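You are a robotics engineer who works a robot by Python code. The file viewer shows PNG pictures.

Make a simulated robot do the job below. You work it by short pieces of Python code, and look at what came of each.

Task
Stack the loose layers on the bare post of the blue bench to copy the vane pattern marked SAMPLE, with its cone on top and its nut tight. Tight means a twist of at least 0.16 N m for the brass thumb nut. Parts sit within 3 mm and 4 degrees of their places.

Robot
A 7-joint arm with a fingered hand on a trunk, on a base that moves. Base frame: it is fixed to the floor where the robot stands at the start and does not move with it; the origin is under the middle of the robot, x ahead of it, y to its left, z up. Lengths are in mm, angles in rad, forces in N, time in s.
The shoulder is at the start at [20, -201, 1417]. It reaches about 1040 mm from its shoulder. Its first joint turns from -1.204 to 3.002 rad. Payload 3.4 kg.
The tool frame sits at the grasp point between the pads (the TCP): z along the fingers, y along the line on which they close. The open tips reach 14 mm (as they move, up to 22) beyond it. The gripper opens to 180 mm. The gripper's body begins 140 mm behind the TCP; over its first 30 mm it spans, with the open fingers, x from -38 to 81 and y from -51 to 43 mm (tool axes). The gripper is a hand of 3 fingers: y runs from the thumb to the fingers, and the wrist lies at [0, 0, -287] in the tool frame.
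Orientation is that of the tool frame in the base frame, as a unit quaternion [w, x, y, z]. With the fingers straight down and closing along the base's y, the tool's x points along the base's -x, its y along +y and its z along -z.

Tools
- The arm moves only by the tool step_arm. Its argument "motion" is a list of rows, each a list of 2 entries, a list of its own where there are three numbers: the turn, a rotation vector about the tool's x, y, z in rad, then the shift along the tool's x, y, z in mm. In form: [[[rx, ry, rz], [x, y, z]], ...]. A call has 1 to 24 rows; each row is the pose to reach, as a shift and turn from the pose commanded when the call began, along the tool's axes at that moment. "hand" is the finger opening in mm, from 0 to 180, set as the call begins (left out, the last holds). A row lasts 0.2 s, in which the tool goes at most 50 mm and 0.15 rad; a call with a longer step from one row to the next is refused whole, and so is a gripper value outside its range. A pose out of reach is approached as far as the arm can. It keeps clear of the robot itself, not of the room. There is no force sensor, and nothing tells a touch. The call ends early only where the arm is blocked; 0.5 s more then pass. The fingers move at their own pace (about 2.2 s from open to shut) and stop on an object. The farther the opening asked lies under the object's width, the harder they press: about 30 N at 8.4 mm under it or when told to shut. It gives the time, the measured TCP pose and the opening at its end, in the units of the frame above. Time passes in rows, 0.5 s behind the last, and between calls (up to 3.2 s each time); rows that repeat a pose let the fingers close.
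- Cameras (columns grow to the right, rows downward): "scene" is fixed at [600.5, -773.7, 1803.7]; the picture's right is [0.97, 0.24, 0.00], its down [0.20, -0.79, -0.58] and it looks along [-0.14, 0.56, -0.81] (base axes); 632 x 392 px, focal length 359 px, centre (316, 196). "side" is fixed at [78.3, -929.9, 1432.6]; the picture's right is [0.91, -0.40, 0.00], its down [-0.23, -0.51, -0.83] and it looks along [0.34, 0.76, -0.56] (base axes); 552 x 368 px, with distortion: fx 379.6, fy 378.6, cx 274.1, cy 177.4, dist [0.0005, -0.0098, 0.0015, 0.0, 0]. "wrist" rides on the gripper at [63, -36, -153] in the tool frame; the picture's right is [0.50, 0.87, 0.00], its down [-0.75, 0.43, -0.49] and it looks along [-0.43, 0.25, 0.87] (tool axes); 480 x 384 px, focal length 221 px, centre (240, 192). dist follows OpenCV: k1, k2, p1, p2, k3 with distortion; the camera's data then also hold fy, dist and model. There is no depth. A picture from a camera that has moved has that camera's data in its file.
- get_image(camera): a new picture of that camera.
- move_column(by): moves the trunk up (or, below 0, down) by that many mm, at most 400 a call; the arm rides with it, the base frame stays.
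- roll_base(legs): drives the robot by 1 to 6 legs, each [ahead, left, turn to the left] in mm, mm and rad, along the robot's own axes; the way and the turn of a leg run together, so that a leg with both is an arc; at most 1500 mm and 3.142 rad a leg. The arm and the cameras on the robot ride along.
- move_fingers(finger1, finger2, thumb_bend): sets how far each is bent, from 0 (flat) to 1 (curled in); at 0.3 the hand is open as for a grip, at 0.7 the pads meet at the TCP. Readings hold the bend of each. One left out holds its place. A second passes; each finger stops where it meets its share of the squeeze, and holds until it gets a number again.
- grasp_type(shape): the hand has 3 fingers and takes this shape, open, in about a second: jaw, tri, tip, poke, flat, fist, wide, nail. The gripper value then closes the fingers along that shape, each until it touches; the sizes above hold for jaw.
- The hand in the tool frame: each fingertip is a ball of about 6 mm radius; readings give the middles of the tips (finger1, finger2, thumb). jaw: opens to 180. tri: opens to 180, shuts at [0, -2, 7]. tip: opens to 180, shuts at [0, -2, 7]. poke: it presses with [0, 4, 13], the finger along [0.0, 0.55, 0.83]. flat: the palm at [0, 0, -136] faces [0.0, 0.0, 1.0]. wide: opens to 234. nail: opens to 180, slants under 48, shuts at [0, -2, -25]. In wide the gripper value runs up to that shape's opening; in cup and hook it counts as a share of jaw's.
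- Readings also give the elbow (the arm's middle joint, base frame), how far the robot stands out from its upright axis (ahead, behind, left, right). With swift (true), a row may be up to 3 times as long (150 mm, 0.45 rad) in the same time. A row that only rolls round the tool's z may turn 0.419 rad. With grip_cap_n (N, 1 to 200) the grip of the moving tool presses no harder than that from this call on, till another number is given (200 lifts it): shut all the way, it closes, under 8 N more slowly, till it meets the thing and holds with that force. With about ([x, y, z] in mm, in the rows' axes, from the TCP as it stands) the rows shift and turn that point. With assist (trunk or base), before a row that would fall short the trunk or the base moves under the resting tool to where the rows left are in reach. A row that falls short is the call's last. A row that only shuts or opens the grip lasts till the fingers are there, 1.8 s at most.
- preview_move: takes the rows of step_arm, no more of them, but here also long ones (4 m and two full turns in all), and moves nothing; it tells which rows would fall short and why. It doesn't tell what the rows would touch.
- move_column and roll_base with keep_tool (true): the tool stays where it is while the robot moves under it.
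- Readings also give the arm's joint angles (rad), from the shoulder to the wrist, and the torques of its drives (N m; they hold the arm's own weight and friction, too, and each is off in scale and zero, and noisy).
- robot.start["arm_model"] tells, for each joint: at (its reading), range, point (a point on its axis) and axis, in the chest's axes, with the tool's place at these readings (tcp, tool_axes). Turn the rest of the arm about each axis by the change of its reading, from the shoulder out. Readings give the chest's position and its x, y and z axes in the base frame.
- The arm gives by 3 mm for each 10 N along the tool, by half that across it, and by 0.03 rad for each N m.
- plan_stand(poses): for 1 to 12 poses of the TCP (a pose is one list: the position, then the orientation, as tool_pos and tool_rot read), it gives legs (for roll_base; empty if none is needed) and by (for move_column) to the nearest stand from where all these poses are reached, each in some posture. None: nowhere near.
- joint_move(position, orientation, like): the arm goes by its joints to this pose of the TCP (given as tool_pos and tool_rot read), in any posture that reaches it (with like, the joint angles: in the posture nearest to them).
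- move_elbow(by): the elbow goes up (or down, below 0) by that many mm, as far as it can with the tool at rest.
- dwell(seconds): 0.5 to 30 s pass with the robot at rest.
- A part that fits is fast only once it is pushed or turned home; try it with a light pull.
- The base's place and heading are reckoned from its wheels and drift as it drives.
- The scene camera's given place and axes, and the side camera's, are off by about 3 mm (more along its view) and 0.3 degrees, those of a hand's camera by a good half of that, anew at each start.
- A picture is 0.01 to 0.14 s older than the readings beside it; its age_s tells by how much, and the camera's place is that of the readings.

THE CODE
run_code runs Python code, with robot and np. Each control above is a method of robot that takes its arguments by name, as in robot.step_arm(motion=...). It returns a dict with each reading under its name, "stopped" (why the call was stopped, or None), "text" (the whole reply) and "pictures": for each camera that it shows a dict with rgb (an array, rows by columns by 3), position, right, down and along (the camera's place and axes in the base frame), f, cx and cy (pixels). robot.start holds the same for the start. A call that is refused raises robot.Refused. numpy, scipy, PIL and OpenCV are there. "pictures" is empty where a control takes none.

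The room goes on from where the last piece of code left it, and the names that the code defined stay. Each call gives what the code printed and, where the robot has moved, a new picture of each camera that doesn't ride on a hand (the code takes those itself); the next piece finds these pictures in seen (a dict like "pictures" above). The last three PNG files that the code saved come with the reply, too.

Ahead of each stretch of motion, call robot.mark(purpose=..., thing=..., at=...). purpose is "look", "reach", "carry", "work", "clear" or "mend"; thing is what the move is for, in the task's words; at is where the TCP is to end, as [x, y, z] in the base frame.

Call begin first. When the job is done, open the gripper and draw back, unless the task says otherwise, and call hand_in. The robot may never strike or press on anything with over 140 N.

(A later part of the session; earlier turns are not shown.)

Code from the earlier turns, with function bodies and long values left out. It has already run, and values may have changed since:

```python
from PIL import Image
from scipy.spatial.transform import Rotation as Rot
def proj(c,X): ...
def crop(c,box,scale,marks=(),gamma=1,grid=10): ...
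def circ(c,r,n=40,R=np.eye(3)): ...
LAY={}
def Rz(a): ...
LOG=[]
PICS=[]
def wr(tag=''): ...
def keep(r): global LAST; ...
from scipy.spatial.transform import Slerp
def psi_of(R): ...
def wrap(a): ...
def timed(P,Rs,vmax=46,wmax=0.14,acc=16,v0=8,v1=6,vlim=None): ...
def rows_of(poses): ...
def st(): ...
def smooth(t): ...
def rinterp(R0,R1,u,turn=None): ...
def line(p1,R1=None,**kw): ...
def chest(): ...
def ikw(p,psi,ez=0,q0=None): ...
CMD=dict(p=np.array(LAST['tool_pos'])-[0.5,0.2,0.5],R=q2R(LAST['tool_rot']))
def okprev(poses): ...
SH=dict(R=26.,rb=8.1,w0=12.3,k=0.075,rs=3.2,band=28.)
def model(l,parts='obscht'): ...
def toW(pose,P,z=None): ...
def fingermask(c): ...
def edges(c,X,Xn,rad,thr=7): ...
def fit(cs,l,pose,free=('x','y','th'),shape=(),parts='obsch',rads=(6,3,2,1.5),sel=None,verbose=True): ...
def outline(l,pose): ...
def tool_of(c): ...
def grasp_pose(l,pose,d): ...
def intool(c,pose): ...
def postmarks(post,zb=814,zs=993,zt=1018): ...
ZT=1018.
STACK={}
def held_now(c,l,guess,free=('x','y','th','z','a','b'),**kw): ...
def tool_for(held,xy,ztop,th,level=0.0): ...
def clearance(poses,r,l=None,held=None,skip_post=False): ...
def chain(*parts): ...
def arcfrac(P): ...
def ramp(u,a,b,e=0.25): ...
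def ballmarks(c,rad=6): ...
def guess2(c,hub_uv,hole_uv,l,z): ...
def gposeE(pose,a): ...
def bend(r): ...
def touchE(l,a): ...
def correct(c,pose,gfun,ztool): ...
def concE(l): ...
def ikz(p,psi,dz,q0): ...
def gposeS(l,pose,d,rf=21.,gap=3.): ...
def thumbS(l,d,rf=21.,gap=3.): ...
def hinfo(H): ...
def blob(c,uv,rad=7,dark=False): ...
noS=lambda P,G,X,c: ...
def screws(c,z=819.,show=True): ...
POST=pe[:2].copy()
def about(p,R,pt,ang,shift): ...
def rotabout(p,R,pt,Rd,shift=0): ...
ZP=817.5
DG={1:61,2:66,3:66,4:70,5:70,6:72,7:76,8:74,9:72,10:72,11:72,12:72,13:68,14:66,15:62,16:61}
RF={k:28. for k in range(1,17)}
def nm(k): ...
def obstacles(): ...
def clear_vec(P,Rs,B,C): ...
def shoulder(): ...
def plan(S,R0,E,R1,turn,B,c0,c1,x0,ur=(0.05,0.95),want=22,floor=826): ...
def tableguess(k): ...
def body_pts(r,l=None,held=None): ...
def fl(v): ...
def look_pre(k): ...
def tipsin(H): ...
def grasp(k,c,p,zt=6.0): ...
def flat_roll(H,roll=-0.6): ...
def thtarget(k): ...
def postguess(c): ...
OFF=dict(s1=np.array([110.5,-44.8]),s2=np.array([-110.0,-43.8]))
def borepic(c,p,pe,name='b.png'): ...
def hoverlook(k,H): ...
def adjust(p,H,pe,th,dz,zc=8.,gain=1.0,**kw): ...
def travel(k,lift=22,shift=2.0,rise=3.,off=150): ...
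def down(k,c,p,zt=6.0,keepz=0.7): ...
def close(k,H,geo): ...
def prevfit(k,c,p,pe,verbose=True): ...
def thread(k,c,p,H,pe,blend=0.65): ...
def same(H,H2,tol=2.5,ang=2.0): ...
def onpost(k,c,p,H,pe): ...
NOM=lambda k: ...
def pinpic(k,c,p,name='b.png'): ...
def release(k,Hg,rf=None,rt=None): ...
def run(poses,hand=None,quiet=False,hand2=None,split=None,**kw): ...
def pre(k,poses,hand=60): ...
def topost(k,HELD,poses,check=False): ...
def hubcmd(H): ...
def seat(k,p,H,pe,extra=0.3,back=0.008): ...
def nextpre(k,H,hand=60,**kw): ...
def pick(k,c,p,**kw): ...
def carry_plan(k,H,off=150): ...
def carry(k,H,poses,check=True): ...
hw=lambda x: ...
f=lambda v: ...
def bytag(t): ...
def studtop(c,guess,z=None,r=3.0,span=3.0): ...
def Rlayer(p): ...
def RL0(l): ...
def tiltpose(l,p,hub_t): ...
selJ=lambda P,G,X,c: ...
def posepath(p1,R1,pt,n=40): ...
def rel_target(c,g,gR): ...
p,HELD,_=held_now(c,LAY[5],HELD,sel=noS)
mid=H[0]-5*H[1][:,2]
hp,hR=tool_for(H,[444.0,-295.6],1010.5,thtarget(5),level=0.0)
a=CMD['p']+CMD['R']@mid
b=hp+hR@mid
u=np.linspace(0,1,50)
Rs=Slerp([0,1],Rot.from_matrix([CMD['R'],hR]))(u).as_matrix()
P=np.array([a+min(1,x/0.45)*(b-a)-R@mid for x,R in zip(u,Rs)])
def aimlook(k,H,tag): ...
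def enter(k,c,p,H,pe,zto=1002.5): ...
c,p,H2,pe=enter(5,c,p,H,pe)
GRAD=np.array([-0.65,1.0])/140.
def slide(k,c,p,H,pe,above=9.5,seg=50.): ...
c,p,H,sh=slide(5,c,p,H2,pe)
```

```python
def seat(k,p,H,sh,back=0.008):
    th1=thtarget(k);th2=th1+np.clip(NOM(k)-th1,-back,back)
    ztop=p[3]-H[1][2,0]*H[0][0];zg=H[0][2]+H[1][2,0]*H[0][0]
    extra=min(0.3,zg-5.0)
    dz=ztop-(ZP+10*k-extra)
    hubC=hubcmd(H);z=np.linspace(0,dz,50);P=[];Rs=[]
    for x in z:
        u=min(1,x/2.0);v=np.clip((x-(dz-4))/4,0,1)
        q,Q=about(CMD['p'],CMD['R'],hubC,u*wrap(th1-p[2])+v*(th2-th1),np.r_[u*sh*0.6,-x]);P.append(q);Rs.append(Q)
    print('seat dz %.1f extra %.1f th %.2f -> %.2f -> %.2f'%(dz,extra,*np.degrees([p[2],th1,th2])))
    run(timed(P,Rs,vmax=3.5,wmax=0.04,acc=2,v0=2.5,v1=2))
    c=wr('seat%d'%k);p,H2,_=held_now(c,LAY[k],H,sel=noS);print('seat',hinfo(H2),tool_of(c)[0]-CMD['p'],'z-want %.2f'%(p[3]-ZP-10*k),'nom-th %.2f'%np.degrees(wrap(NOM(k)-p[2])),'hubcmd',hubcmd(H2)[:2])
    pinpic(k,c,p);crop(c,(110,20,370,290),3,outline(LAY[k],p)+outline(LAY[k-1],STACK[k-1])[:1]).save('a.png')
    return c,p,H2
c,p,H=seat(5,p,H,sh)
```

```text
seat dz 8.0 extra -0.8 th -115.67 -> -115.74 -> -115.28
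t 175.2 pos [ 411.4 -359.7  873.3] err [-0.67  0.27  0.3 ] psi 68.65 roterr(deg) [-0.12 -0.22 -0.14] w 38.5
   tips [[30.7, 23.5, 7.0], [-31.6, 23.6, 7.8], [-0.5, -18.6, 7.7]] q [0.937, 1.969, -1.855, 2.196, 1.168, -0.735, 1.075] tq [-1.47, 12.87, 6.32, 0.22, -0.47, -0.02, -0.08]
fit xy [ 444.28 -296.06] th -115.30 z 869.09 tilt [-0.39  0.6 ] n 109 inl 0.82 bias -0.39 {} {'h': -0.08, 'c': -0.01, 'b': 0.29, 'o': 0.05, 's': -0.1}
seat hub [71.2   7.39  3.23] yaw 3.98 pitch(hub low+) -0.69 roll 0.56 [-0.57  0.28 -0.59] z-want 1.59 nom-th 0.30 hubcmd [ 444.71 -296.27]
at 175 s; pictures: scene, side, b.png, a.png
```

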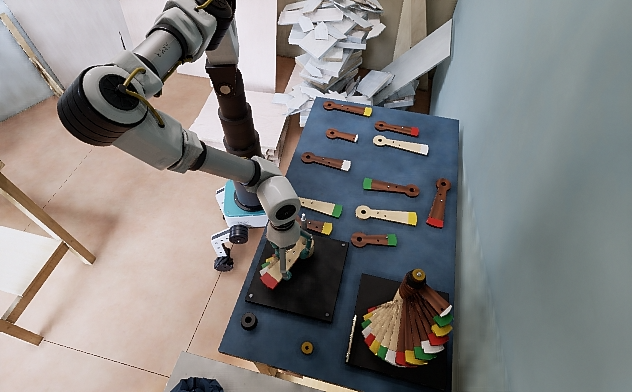

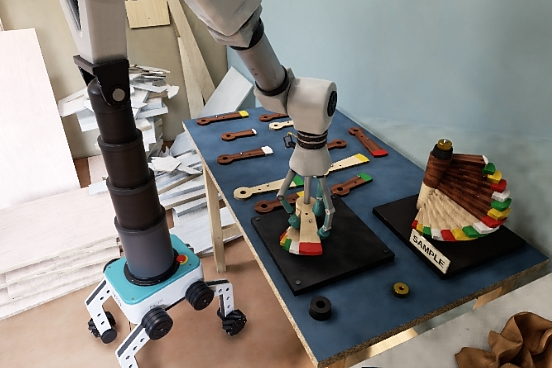

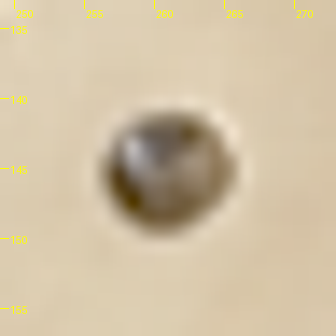

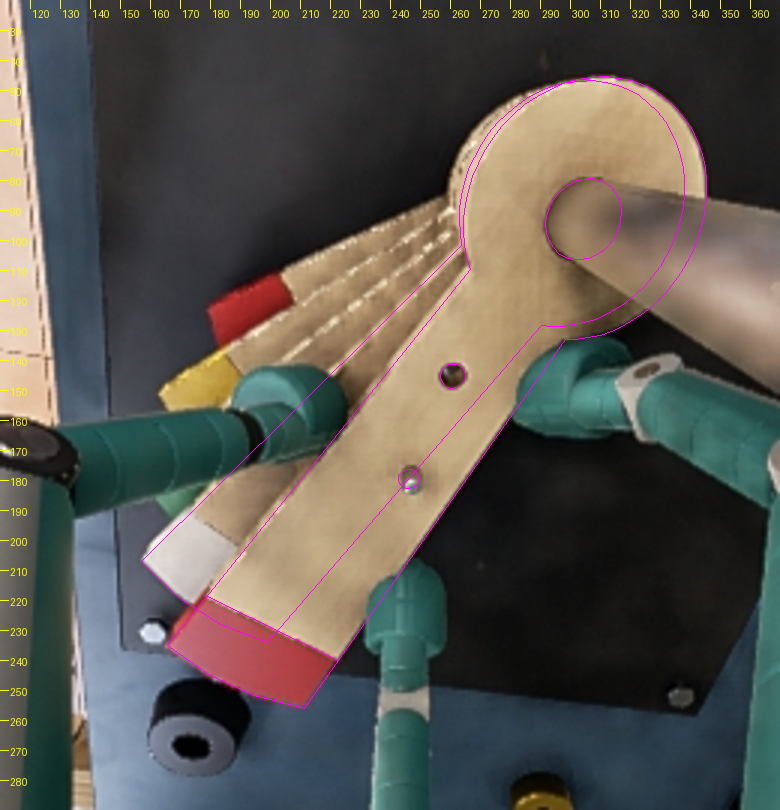

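```python
for k in range(6,13): DG[k]=76
DG[13]=74;DG[14]=73;DG[15]=70
c,p,H,g=release(5,H,rf=50.,rt=33.)
pinpic(5,c,p);crop(c,(110,20,370,290),3.5,outline(LAY[5],p)).save('a.png')
```

```text
release to 50.0 33.0
t 176.3 pos [ 411.7 -359.7  872.4] err [-0.37  0.27 -0.6 ] psi 68.65 roterr(deg) [-0.12 -0.22 -0.14] w 61.2
   tips [[44.0, 25.7, 6.9], [-43.6, 25.1, 7.7], [-1.0, -35.8, 7.1]] q [0.937, 1.969, -1.857, 2.196, 1.166, -0.733, 1.077] tq [-0.63, 13.39, 6.52, 0.45, -0.58, -0.02, -0.01]
fit xy [ 444.08 -295.79] th -115.73 z 866.49 tilt [0. 0.] n 113 inl 0.84 bias -0.31 {} {'h': 0.09, 'c': 0.23, 'b': 0.31, 'o': 0.05, 's': -0.09}
RELEASED 5 z-want -1.01 nom-th 0.73 hub [71.78  7.03  5.32] yaw 4.38 pitch(hub low+) -0.08 roll 0.18
  gaps [ 0.6 -0.  13.2]
at 176 s; pictures: scene, side, b.png, a.png
```

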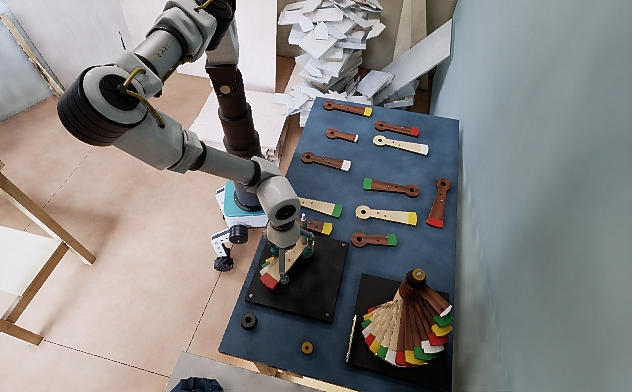

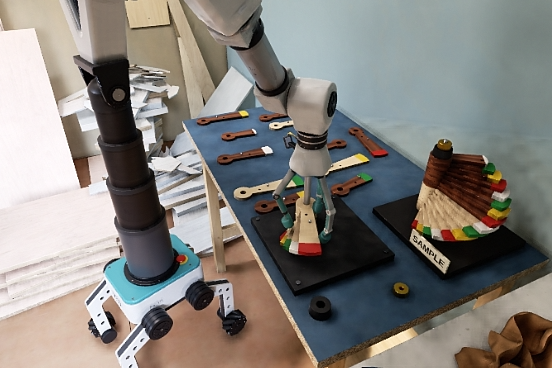

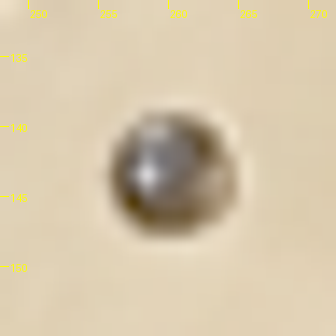

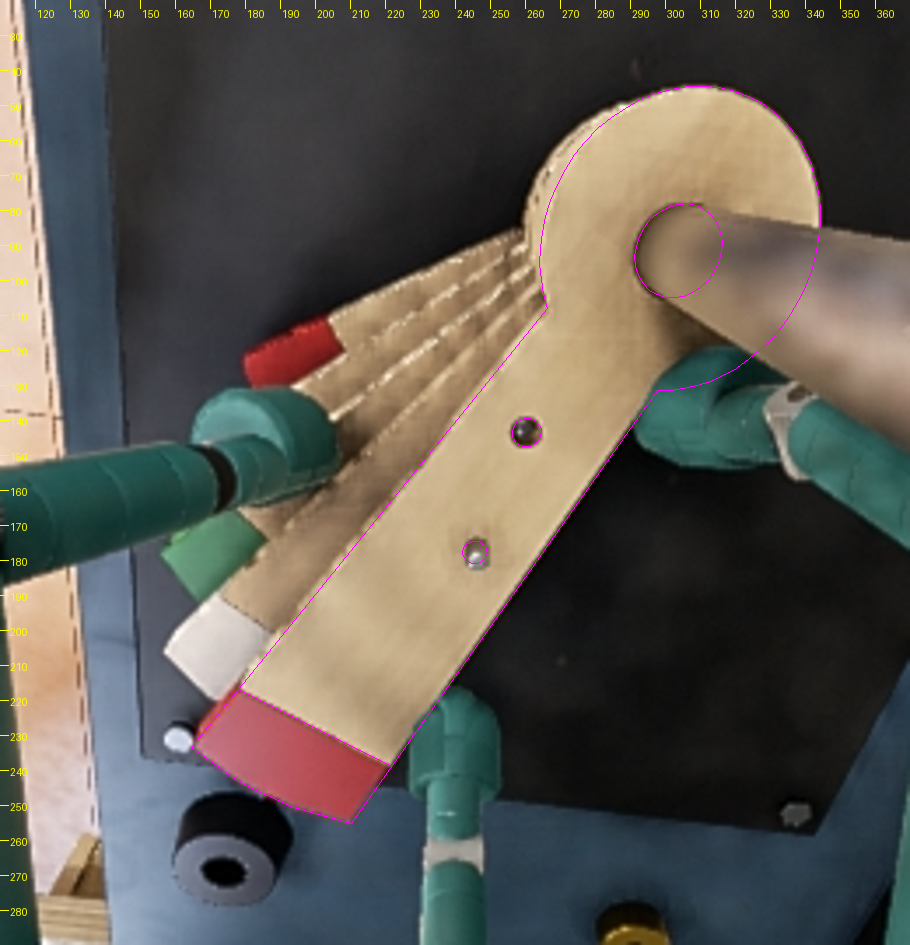

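```python
def travel(k,lift=22,shift=1.0,rise=3.,off=150,dx=-0.8,goal=None):
    """from the stack to above layer k"""
    if goal is None: g,gR=gposeS(LAY[k],tableguess(k),DG[k],RF[k]);g[2]=845
    else: g,gR=goal
    S0_=CMD['p'].copy();R0=CMD['R'];S1=S0_+R0[:,1]*shift+R0[:,0]*dx+[0,0,rise];S=S1+[0,0,lift-rise]
    turn=(psi_of(gR)-psi_of(R0)+np.radians(off))%(2*np.pi)-np.radians(off)
    B=body_pts(42)
    P,Rs=plan(S,R0,g,gR,turn,B,np.array([0,0,50.])-R0[:,0]*15,np.array([0,0,60.]),[[[560,-480,max(S[2]+40,900)],[640,-150,max(S[2]+20,920)]],[[500,-380,1150],[600,-100,1050]]],ur=(0.03,0.97))
    P0=chain(np.linspace(S0_,S1,8),np.linspace(S1,S,15))
    PP=chain(P0,P);RR=np.r_[[R0]*(len(P0)-1),Rs]
    vl=np.r_[np.full(8,4.5),np.full(len(PP)-8,46.)]
    print('turn',np.degrees(turn))
    return timed(PP,RR,v0=4,v1=7,acc=16,vlim=vl)
poses=travel(6,shift=4.0,rise=1.0,dx=-2.5);print(len(poses))
for q,Q in poses[::2]: print(q,round(np.degrees(psi_of(Q))))
c,p,ok=pre(6,poses,hand=61)
```

```text
len 423 pen 0.1 minclear 21.8 zmax 916
turn 120.3282103333939
20
[ 414.67 -363.45  873.93] 69
[ 421.1  -368.37  908.94] 69
[ 480.8  -355.08  913.5 ] 82
[ 515.59 -327.47  907.83] 98
[ 544.02 -293.2   902.29] 114
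[ 568.55 -255.89  897.53] 130
[ 591.18 -217.34  893.19] 146
[ 613.41 -178.6   888.49] 162
[ 636.35 -140.59  881.73] 178
[666.52 -97.68 858.83] -171
  elbow [270.9, -410.8, 1378.1] tcp [556.6, -275.6, 898.1]
  elbow [411.1, -312.2, 1279.0] tcp [669.7, -94.9, 842.5]
t 182.3 pos [669.7 -94.9 842.5] err [ 0.06 -0.88 -2.5 ] psi -170.82 roterr(deg) [-0.02  0.23  0.05] w 61.0
   tips [[32.1, 17.4, 6.6], [-31.7, 18.2, 8.1], [0.5, -37.5, 7.1]] q [1.045, 1.154, -1.539, 1.773, 1.251, -1.182, -0.721] tq [15.49, 8.98, 9.5, 1.44, -0.8, 0.03, -0.05]
elbow [411.1, -312.2, 1279.0]
fit xy [ 594.09 -109.15] th 4.95 z 810.13 tilt [0. 0.] n 213 inl 1.00 bias -0.04 {} {'h': 0.03, 'c': 0.12, 'b': 0.1, 's': -0.06, 'o': 0.11, 'S': -0.03}
fit xy [ 594.01 -109.09] th 4.95 z 809.86 tilt [0. 0.] n 213 inl 1.00 bias -0.10 {'w0': 12.076, 'k': 0.077, 'L': 173.343, 'rh': 71.988, 'ah': -3.461} {'h': -0.06, 'c': 0.02, 'b': 0.06, 's': 0.0, 'o': -0.0, 'S': -0.01}
pre ok True hub [76.77 -0.93 34.35] yaw 4.25 pitch(hub low+) 0.20 roll 0.07 [ 0.12 -1.92 -1.06]
at 182 s; pictures: scene, side, a.png
```

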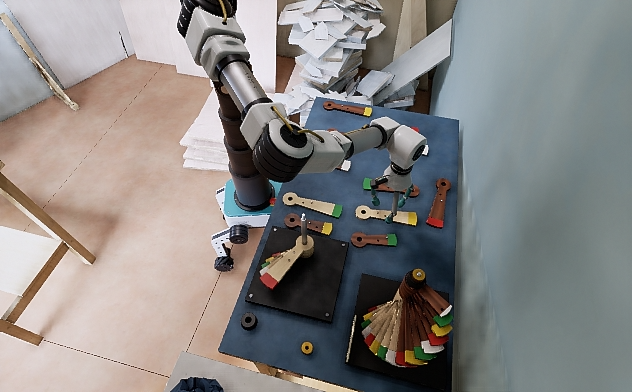

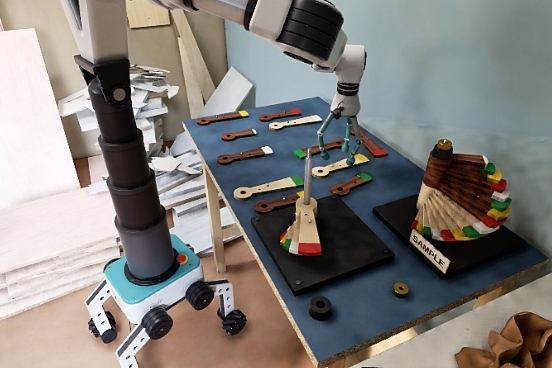

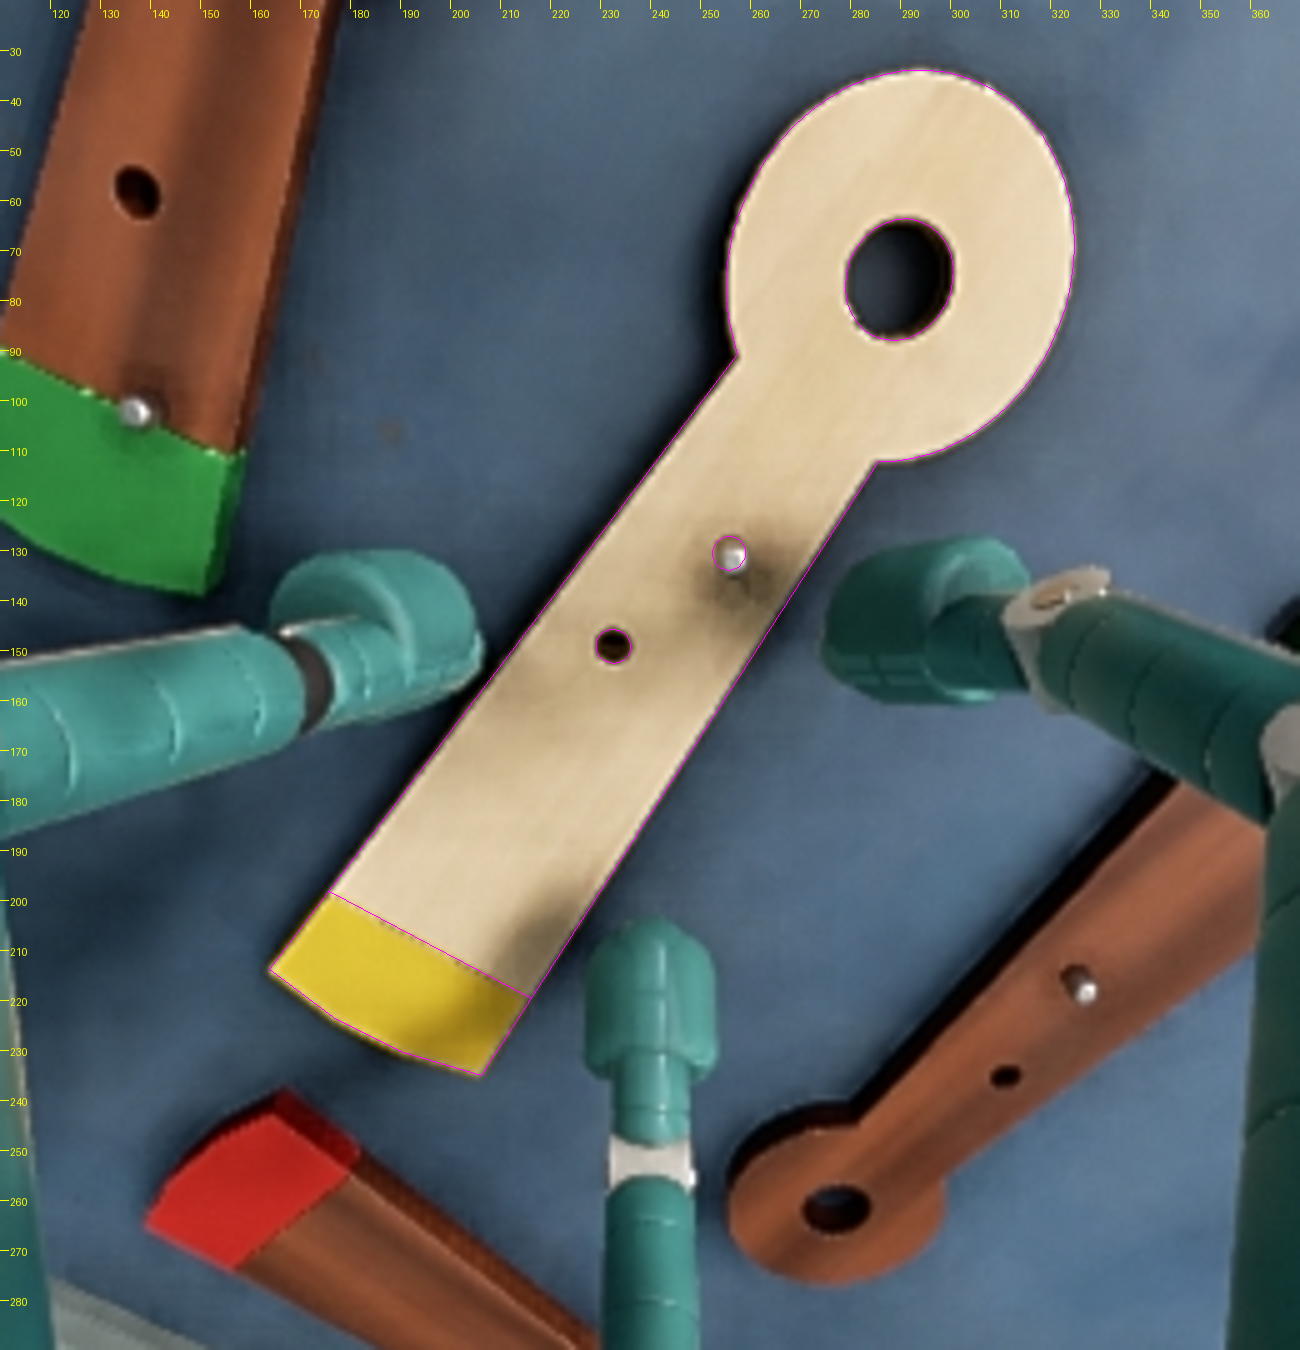

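```python
T=np.array(sorted(set(tuple(x['fingertips'][2]) for x in LOG if 'fingertips' in x)));F=np.array(sorted(set(tuple(x['fingertips'][i]) for x in LOG if 'fingertips' in x for i in (0,1))))
for a,b in[(15,22),(22,25),(25,29),(29,39),(39,46)]:
    m=(-T[:,1]>=a)&(-T[:,1]<b);r=np.hypot(F[:,0],F[:,1]);n=(r>=a)&(r<b)
    print(a,b,'thumb',m.sum(),T[m,2].mean().round(2) if m.any() else None,'finger',n.sum(),F[n,2].mean().round(2) if n.any() else None)
```

```text
15 22 thumb 7 7.46 finger 3 6.97
22 25 thumb 4 8.42 finger 18 7.68
25 29 thumb 12 7.9 finger 7 7.53
29 39 thumb 14 6.99 finger 59 7.27
39 46 thumb 8 7.45 finger 18 7.07
at 182 s; pictures: none, as the robot has not moved
```

```python
STUD=np.array([444.1,-295.8])
def pick(k,c,p,**kw):
    c,p,H,geo,ok=down(k,c,p,**kw)
    assert ok,'low'
    H=close(k,H,geo)
    hp,_=tool_for(H,STUD,ZP+10*k,thtarget(k))
    robot.mark(purpose='carry',thing=nm(k),at=fl(hp))
    run([(CMD['p']+[0,0,z],CMD['R']) for z in (2.5,9,22)],quiet=True)
    c=wr('lift%d'%k);p,H2,_=held_now(c,LAY[k],H);print('lift',hinfo(H2),tipsin(H2),'elbow',LAST['elbow'])
    crop(c,(110,20,370,290),3,outline(LAY[k],p)).save('a.png')
    assert np.linalg.norm(H2[0]-H[0])<4.5 and H2[0][2]+H2[1][2,0]*H2[0][0]<8.3 and p[3]>822,'lift'
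    return H2
def carry_plan(k,H,off=150):
    hp,hR=tool_for(H,STUD+[0.3,-0.3],ZT+22,thtarget(k),level=0.85);S=CMD['p'].copy();R0=CMD['R']
    turn=-((psi_of(R0)-psi_of(hR)+np.radians(off))%(2*np.pi)-np.radians(off));print('turn',np.degrees(turn))
    P,Rs=plan(S,R0,hp,hR,turn,body_pts(38,LAY[k],H),np.array([0,0,60.]),np.array([0,0,35.]),[[[max(S[0],580),S[1]-30,950],[540,-300,1120]],[[600,0,1000],[480,-380,1100]]],ur=(0.04,0.96),want=20,floor=815)
    return timed(P,Rs,v0=9,v1=6,acc=12)
def toflush(k,H,**kw):
    poses=carry_plan(k,H,**kw);print(len(poses));run(poses,quiet=True);print('elbow',LAST['elbow'],'q',LAST['joint angles'])
    c=wr('hover%d'%k);p,H2,_=held_now(c,LAY[k],H,sel=noS,verbose=False);e=tool_of(c)[0]-CMD['p']
    print('hover',hinfo(H2),'tilt',np.degrees(p[4:]),'err',e,'hub->stud',STUD-p[:2],'z',p[3].round(1))
    q=prevfit(k,c,p,STUD,verbose=False);print('prev heading now %.2f, at release %.2f'%(np.degrees(q[2]),np.degrees(STACK[k-1][2])))
    crop(c,(150,20,370,240),3.5,outline(LAY[k-1],q)+[circ([*STUD,ZT],3.5)]).save('c.png')
    assert same(H,H2,2.5,2.0) and np.linalg.norm(STUD-p[:2])<4.5,'hover'
    assert abs(wrap(q[2]-STACK[k-1][2]))<0.03,'prev moved'
    d=0.6*(STUD+[0.0,-0.4]-hubcmd(H2)[:2])+0.4*(STUD-p[:2])
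    run(adjust(p,H2,p[:2]+d,thtarget(k),1010.5-p[3],zc=7),quiet=True)
    c,p,H3,pe=aimlook(k,H2,'flush')
    assert same(H2,H3,1.5,1.2),'flush'
    return c,p,H3,pe
def aimlook(k,H,tag):
    c=wr(tag+str(k));p,H2,_=held_now(c,LAY[k],H,sel=noS,verbose=False)
    pe,rr,ref=studtop(c,STUD,span=3.0)
    bot=np.array([p[0],p[1],p[3]])-10*Rlayer(p)[:,2]
    e=(tool_of(c)[0]-CMD['p'])[:2]+STUD-pe
    print(tag,hinfo(H2),'z %.1f'%p[3],'tilt',np.degrees(p[4:]),'stud',pe,'r %.2f'%rr,'top->stud',pe-p[:2],'bot->stud',pe-bot[:2],'e',e,'hubcmd',hubcmd(H2)[:2])
    u=proj(c,[p[0],p[1],p[3]]).astype(int);box=(u[0]-20,u[1]-20,u[0]+24,u[1]+20)
    crop(c,box,9,[circ([*pe,ZT],3.0),outline(LAY[k],p)[1]],gamma=0.6,grid=0).save('b.png')
    assert 2.45<rr<3.3,'stud not seen well'
    return c,p,H2,pe
HELD=pick(6,c,p)
c,p,H,pe=toflush(6,HELD)
```

```text
free 7.3807247799019535
fit xy [ 593.77 -108.29] th 5.04 z 809.53 tilt [0. 0.] n 207 inl 1.00 bias -0.15 {} {'h': 0.06, 'c': 0.04, 'b': 0.13, 's': -0.06, 'o': 0.03, 'S': -0.03}
low hub [76.03 -4.17  6.58] yaw 4.23 pitch(hub low+) 0.25 roll 0.09 [[42.2, 24.7, -0.2], [105.8, 30.3, -1.9], [77.8, -27.7, -0.9]] err [ 0.12 -1.92 -1.06] -> [-0.16 -0.1  -0.8 ]
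t 184.7 pos [668.4 -92.5 815.1] err [ 0.07 -0.66 -1.5 ] psi -170.82 roterr(deg) [-0.02  0.23 -0.13] w 39.3
   tips [[31.8, 23.0, 7.3], [-31.8, 24.4, 8.4], [0.5, -20.0, 7.7]] q [1.005, 1.119, -1.55, 1.726, 1.225, -1.136, -0.719] tq [16.04, 8.96, 9.09, 1.36, -0.62, 0.05, -0.08]
fit xy [592.34 -97.99] th 5.51 z 809.91 tilt [-0.58 -0.08] n 185 inl 0.99 bias -0.22 {} {'h': -0.02, 'c': -0.01, 'b': 0.08, 's': -0.03, 'o': 0.02, 'S': -0.01}
grip hub [75.74  6.13  6.24] yaw 3.77 pitch(hub low+) 0.32 roll 0.71 [[42.7, 19.7, -1.0], [106.1, 25.3, -2.4], [76.8, -21.1, -2.1]]
fit xy [593.94 -97.25] th 5.40 z 830.66 tilt [-2.1  -0.21] n 186 inl 0.99 bias -0.24 {} {'h': -0.08, 'c': -0.0, 'b': 0.02, 's': 0.01, 'o': -0.03, 'S': 0.03}
lift hub [75.71  7.22  6.43] yaw 3.76 pitch(hub low+) 0.40 roll 2.01 [[42.7, 20.2, -1.4], [106.5, 24.7, -1.8], [76.8, -22.1, -2.6]] elbow [412.5, -307.6, 1274.9]
turn -114.09067274102426
len 460 pen 0.0 minclear 19.2 zmax 1058
19
elbow [65.4, -407.7, 1456.7] q [1.175, 2.251, -1.511, 2.353, 1.546, -1.196, 0.707]
hover hub [75.47  7.19  6.31] yaw 3.72 pitch(hub low+) 0.35 roll 1.49 tilt [ 0.07 -0.11] err [ 1.36  0.43 -1.8 ] hub->stud [-1.63  0.13] z 1038.2
prev heading now -115.27, at release -115.73
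adjust [-0.78  0.12] 0.03 -27.7
flush hub [75.45  7.12  6.11] yaw 3.65 pitch(hub low+) 0.23 roll 1.19 z 1011.4 tilt [ 0.44 -0.11] stud [ 445.07 -295.32] r 2.66 top->stud [2.35 0.82] bot->stud [2.28 0.86] e [-1.87 -0.33] hubcmd [ 443.45 -296.2 ]
at 192 s; pictures: scene, side, a.png, c.png, b.png
```

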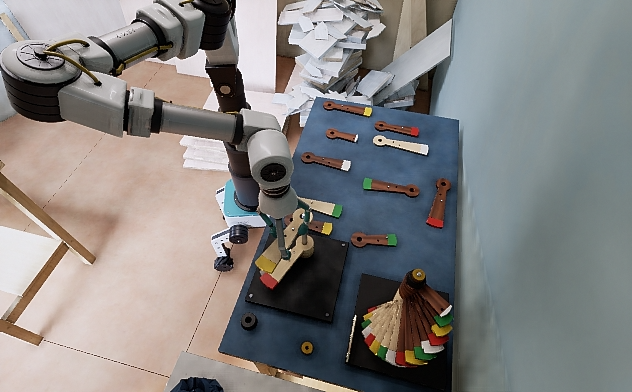

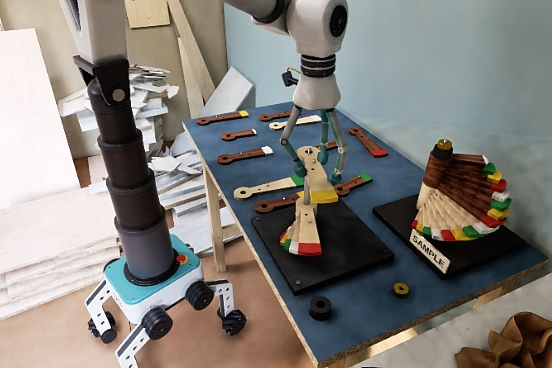

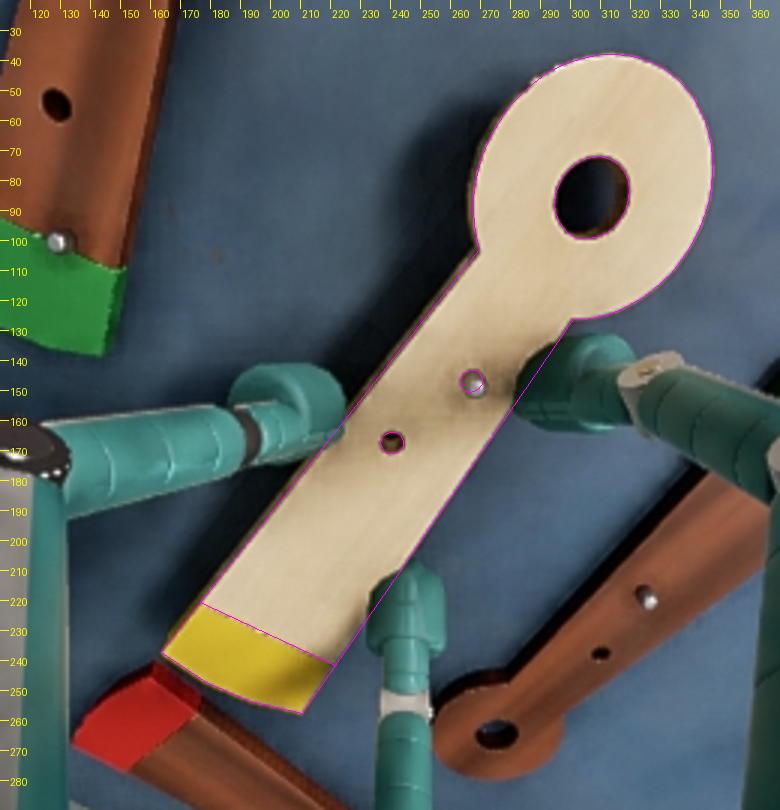

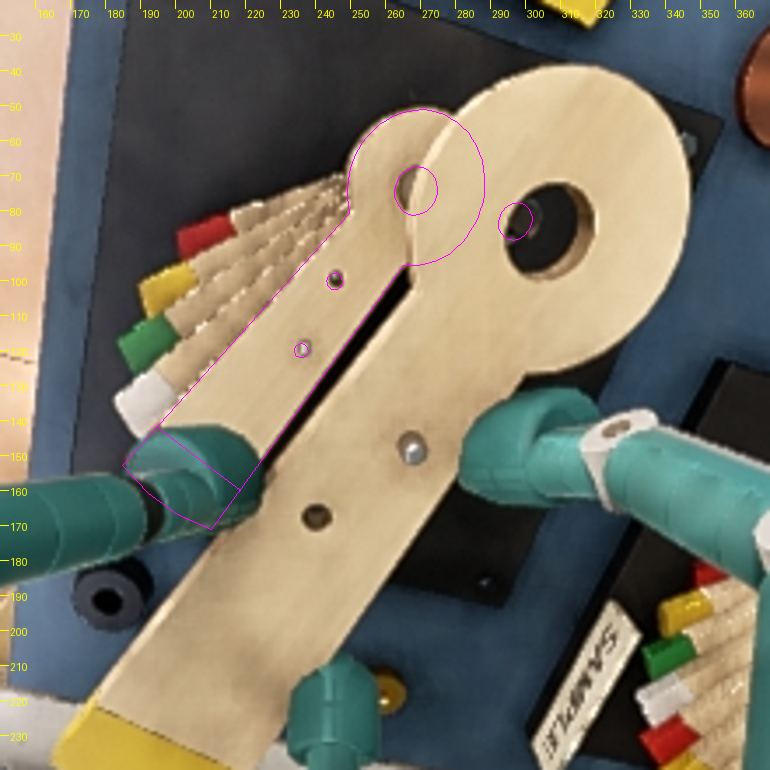

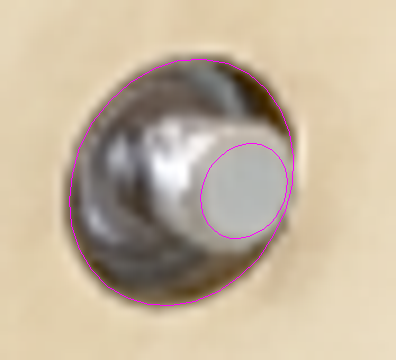

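```python
def center(k,c,p,H,pe):
    bot=np.array([p[0],p[1],p[3]])-7*Rlayer(p)[:,2];d=pe-bot[:2];hubC=hubcmd(H);a=wrap(thtarget(k)-p[2])
    z0=float(np.clip(p[3]-1009.0,0.3,2.5));print('center',d,z0)
    run([about(CMD['p'],CMD['R'],hubC,a,np.r_[d,-z0])],quiet=True)
    return aimlook(k,H,'cent')
def godown(k,c,p,H,pe):
    off=lambda p,pe:np.linalg.norm(pe-(np.array([p[0],p[1],p[3]])-7*Rlayer(p)[:,2])[:2])
    if off(p,pe)>1.5:
        c,p,H2,pe=center(k,c,p,H,pe);assert same(H,H2,1.2,1.0) and off(p,pe)<1.8,'center';H=H2
    c,p,H2,pe=enter(k,c,p,H,pe)
    assert same(H,H2,1.6,1.2) and off(p,pe)<1.2,'probe'
    return slide(k,c,p,H2,pe)
c,p,H,sh=godown(6,c,p,H,pe)
c,p,H=seat(6,p,H,sh)
```

```text
center [2.3  0.84] 2.3944332815310645
cent hub [75.44  7.11  6.17] yaw 3.66 pitch(hub low+) 0.24 roll 1.18 z 1009.2 tilt [ 0.5  -0.01] stud [ 444.98 -294.95] r 2.76 top->stud [-0.6   0.43] bot->stud [-0.68  0.45] e [-1.23 -0.79] hubcmd [ 445.75 -295.36]
enter [-0.66  0.6 ] 0.01 [0.7 2.7 4.7 6.7]
probe hub [75.12  7.31  4.36] yaw 3.74 pitch(hub low+) -0.94 roll 1.21 z 1004.8 tilt [0.43 1.18] stud [ 445.3  -295.54] r 2.98 top->stud [-0.23 -0.7 ] bot->stud [-0.37 -0.87] e [-1.05  0.12] hubcmd [ 445.15 -295.12]
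Traceback (most recent call last):
  File "code94", line 13, in <module>
    c,p,H,sh=godown(6,c,p,H,pe)
             ~~~~~~^^^^^^^^^^^^
  File "code94", line 11, in godown
    assert same(H,H2,1.6,1.2) and off(p,pe)<1.2,'probe'
           ^^^^^^^^^^^^^^^^^^^^^^^^^^^^^^^^^^^^
AssertionError: probe
at 194 s; pictures: scene, side, b.png
```

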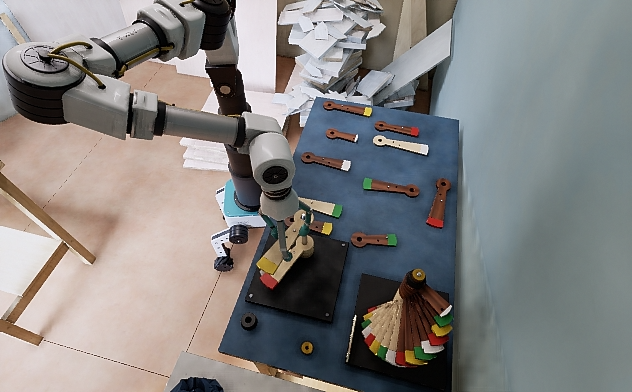

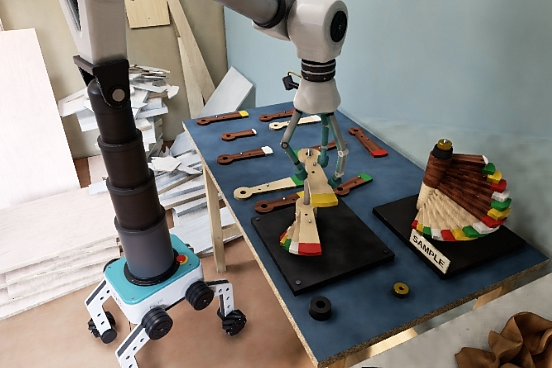

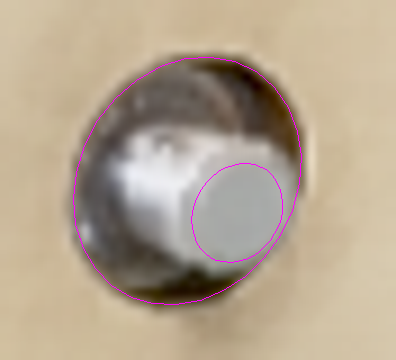

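```python
H0=H
c=PICS[-1];p,H,_=held_now(c,LAY[6],H0,sel=noS,verbose=False);pe,_,_=studtop(c,STUD)
def nudge(k,c,p,H,pe,dz=1.5):
    bot=np.array([p[0],p[1],p[3]])-10*Rlayer(p)[:,2];d=pe-bot[:2];print('nudge',d)
    S=CMD['p'].copy()
    run([(S+np.r_[d,0.3],CMD['R']),(S+np.r_[d,-dz],CMD['R'])],quiet=True)
    return aimlook(k,H,'nudge')
c,p,H,pe=nudge(6,c,p,H,pe)
```

```text
nudge [-0.37 -0.87]
nudge hub [75.02  7.47  3.32] yaw 3.77 pitch(hub low+) -1.60 roll 1.06 z 1004.3 tilt [0.67 1.91] stud [ 444.29 -296.64] r 2.94 top->stud [-0.31  0.14] bot->stud [-0.53 -0.14] e [-0.72  0.29] hubcmd [ 444.87 -296.13]
at 195 s; pictures: scene, side, b.png
```

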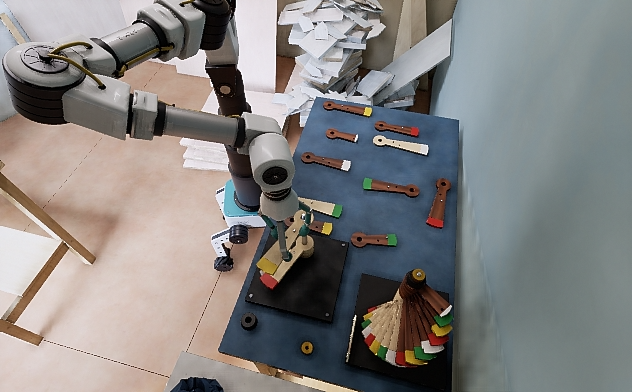

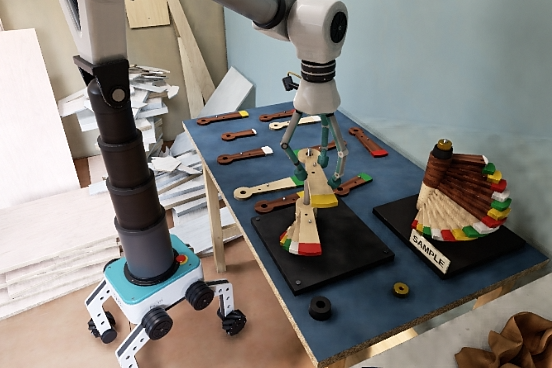

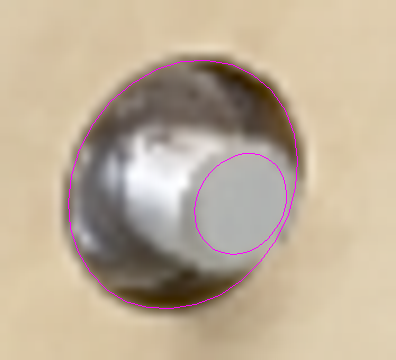

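```python
print(SH)
ims=[]
def borecirc(p,z,r=8.1):
    a=np.linspace(0,2*np.pi,40);return np.c_[r*np.cos(a),r*np.sin(a),np.full(40,z)]@Rlayer(p).T+[p[0],p[1],p[3]]
Hs={'probe5':(np.array([71.4,6.5,3.7]),RL0(LAY[5])),'nudge6':H,'flush6':H0,'on4':(np.array([71.3,2.5,5.7]),RL0(LAY[4]))}
for t in ['probe5','nudge6','flush6','on4']:
    cc=bytag(t);k=int(t[-1]);pp,_,_=held_now(cc,LAY[k],Hs[t],sel=noS,verbose=False);e,_,_=studtop(cc,STUD)
    u=proj(cc,[pp[0],pp[1],pp[3]]).astype(int);box=(u[0]-17,u[1]-17,u[0]+17,u[1]+17)
    ims.append(crop(cc,box,11,[],gamma=0.5,grid=0));ims.append(crop(cc,box,11,[borecirc(pp,-10)*1,circ([*e,995.5],6.0)] if t!='on4' else [circ([*e,995.5],6.0),circ([*e,pp[3]],7.5)],gamma=0.5,grid=0))
W=ims[0].width;im=Image.new('RGB',(W*4,W*2))
for i,x in enumerate(ims): im.paste(x,((i//2)*W,(i%2)*W))
im.save('a.png')
s=robot.get_image(camera='side')['pictures']['side']
for x in PICS[:8]: print(x.get('tag'),x['position'])
```

```text
{'R': 26.0, 'rb': 8.1, 'w0': 12.3, 'k': 0.075, 'rs': 3.05, 'band': 28.0}
start [ 267.4 -588.7 1351.3]
afterroll [ 508.6 -332.  1351.3]
aftercol [ 507.8 -330.9 1273.1]
pre1 [ 442.  -144.5 1203.6]
pre1 [ 400.8  -50.2 1025.2]
low1 [403.3 -55.6 976.3]
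low1 [345.4 -30.6 981.7]
low1 [346.7 -29.9 968.2]
at 195 s; pictures: a.png
```

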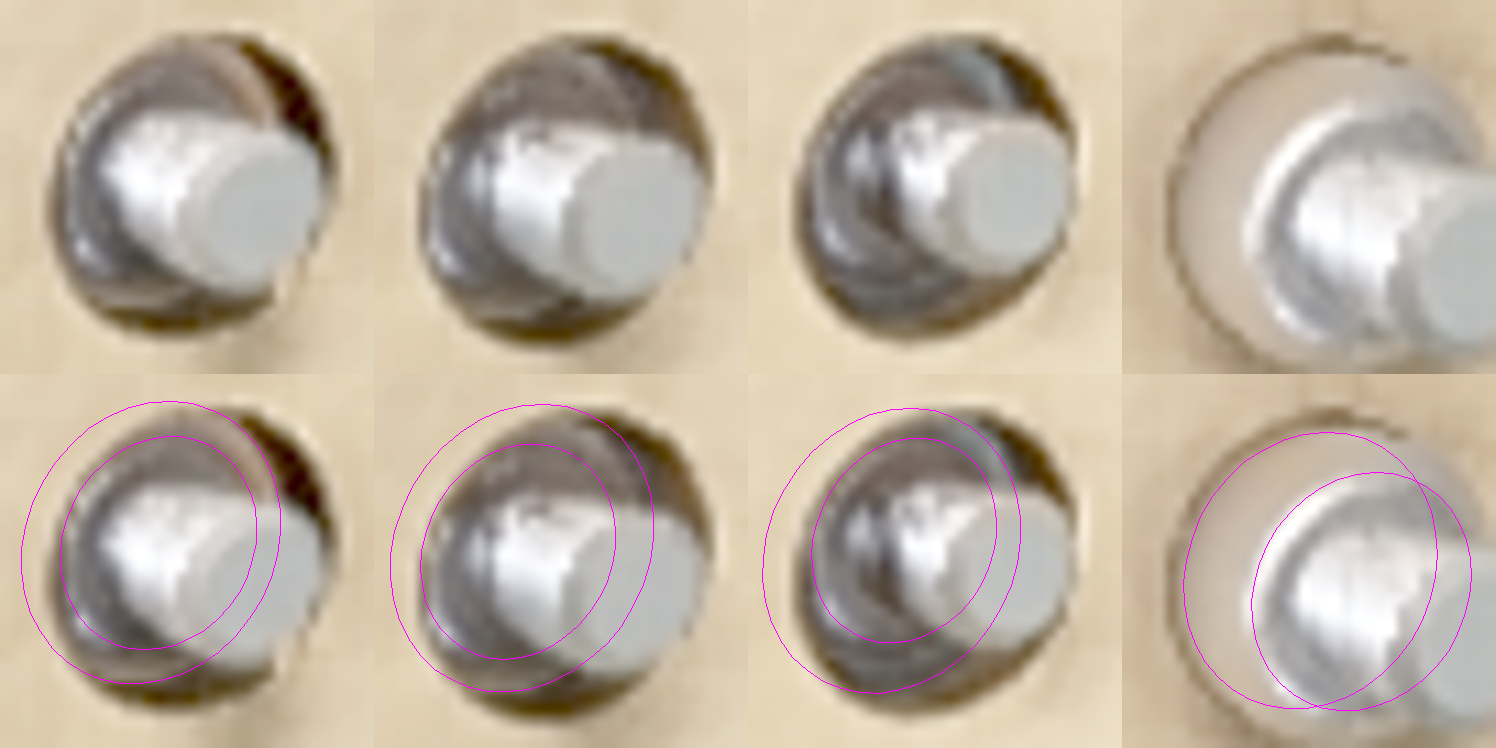

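```python
def levelrot(p,gain=1.0):
    """world rotation that takes out the layer's pitch"""
    return Rot.from_rotvec(-gain*p[5]*(Rz(p[2])@[0,1,0])).as_matrix()
def nudge(k,c,p,H,pe,up=0.8,dz=1.2,gain=1.1):
    bot=np.array([p[0],p[1],p[3]])-10*Rlayer(p)[:,2];d=gain*(pe-bot[:2]);print('nudge',d)
    b=H[0]-10*H[1][:,2];B=CMD['p']+CMD['R']@b;Q=levelrot(p)@CMD['R']
    run([(B+np.r_[0.6*d,up]-Q@b,Q),(B+np.r_[d,up*0.6]-Q@b,Q),(B+np.r_[d,-dz]-Q@b,Q)],quiet=True)
    return aimlook(k,H,'nudge')
c,p,H2,pe=nudge(6,c,p,H,pe)
print(H2[0]-H[0]);H=H2
```

```text
nudge [-0.58 -0.15]
nudge hub [75.23  7.38  4.56] yaw 3.73 pitch(hub low+) -0.70 roll 0.88 z 1001.3 tilt [ 0.91 -0.97] stud [ 444.75 -295.34] r 2.78 top->stud [-0.36 -0.23] bot->stud [-0.45 -0.02] e [-0.27  0.35] hubcmd [ 444.38 -295.78]
[ 0.22 -0.1   1.24]
at 196 s; pictures: scene, side, b.png
```

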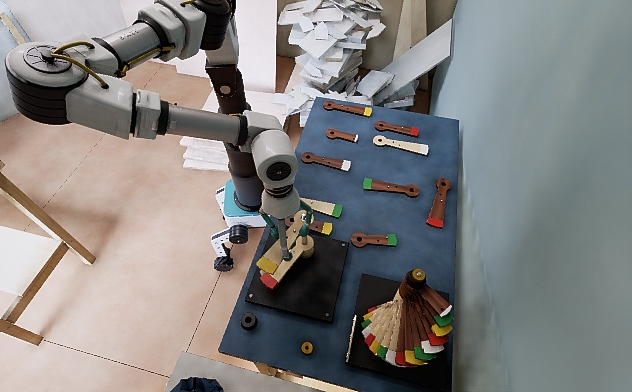

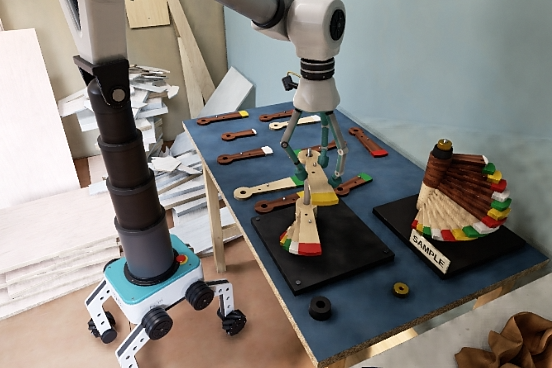

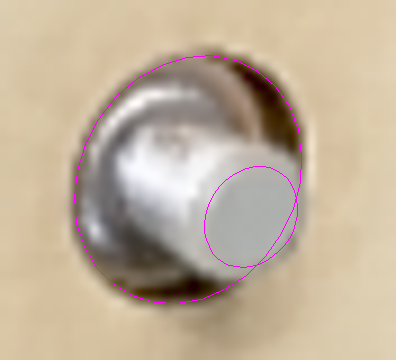

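```python
BIAS=np.array([-0.12,-0.27,0])
def aimlook(k,H,tag):
    c=wr(tag+str(k));p,H2,_=held_now(c,LAY[k],H,sel=noS,verbose=False)
    ps,rr,ref=studtop(c,STUD,span=3.0);pe=ps-(CMD['R']@BIAS)[:2]
    bot=np.array([p[0],p[1],p[3]])-10*Rlayer(p)[:,2]
    e=(tool_of(c)[0]-CMD['p'])[:2]+STUD-ps
    print(tag,hinfo(H2),'z %.1f'%p[3],'tilt',np.degrees(p[4:]),'r %.2f'%rr,'bot->stud',pe-bot[:2],'e',e,'hubcmd',hubcmd(H2)[:2])
    u=proj(c,[p[0],p[1],p[3]]).astype(int);box=(u[0]-20,u[1]-20,u[0]+24,u[1]+20)
    crop(c,box,8,[circ([*ps,ZT],3.0),outline(LAY[k],p)[1]],gamma=0.6,grid=0).save('c.png')
    assert 2.4<rr<3.35,'stud not seen well'
    return c,p,H2,pe
pe=pe-(CMD['R']@BIAS)[:2]
c,p,H,sh=slide(6,c,p,H,pe-[0,0.2])
c,p,H=seat(6,p,H,sh)
```

```text
slide z 964.3 hub [75.26  7.78  4.86] yaw 4.00 pitch(hub low+) -0.60 roll 1.44 D [0.03 0.41 0.3 ] dpitch -0.10 hubcmd [ 444.48 -295.53] dth 0.36
slide z 925.1 hub [75.28  7.61  4.92] yaw 3.86 pitch(hub low+) -0.59 roll 1.74 D [ 0.02 -0.18  0.05] dpitch -0.01 hubcmd [ 444.74 -295.31] dth -0.36
slide z 887.6 hub [75.12  7.32  4.81] yaw 3.78 pitch(hub low+) -0.74 roll 0.60 D [-0.15 -0.29 -0.11] dpitch 0.16 hubcmd [ 444.24 -295.12] dth -0.41
seat dz 9.5 extra 0.3 th -108.15 -> -108.56 -> -108.10
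t 201.6 pos [ 419.2 -366.4  883.6] err [ 1.25 -0.52 -2.  ] psi 75.5 roterr(deg) [-0.33  0.03  0.03] w 39.4
   tips [[32.9, 24.1, 8.2], [-33.5, 24.8, 7.7], [0.0, -18.9, 6.2]] q [1.117, 2.004, -1.953, 2.215, 1.117, -0.841, 0.951] tq [-2.05, 10.04, 6.81, 0.87, -0.78, 0.05, -0.08]
fit xy [ 444.88 -294.61] th -108.36 z 878.48 tilt [ 1.21 -1.22] n 115 inl 0.83 bias -0.25 {} {'h': -0.09, 'c': 0.02, 'b': 0.4, 'o': 0.08, 's': -0.11}
seat hub [75.26  7.66  4.75] yaw 3.97 pitch(hub low+) -0.70 roll 0.60 [0.69 0.52 0.07] z-want 0.98 nom-th 0.36 hubcmd [ 444.32 -295.13]
at 202 s; pictures: scene, side, b.png, a.png
```

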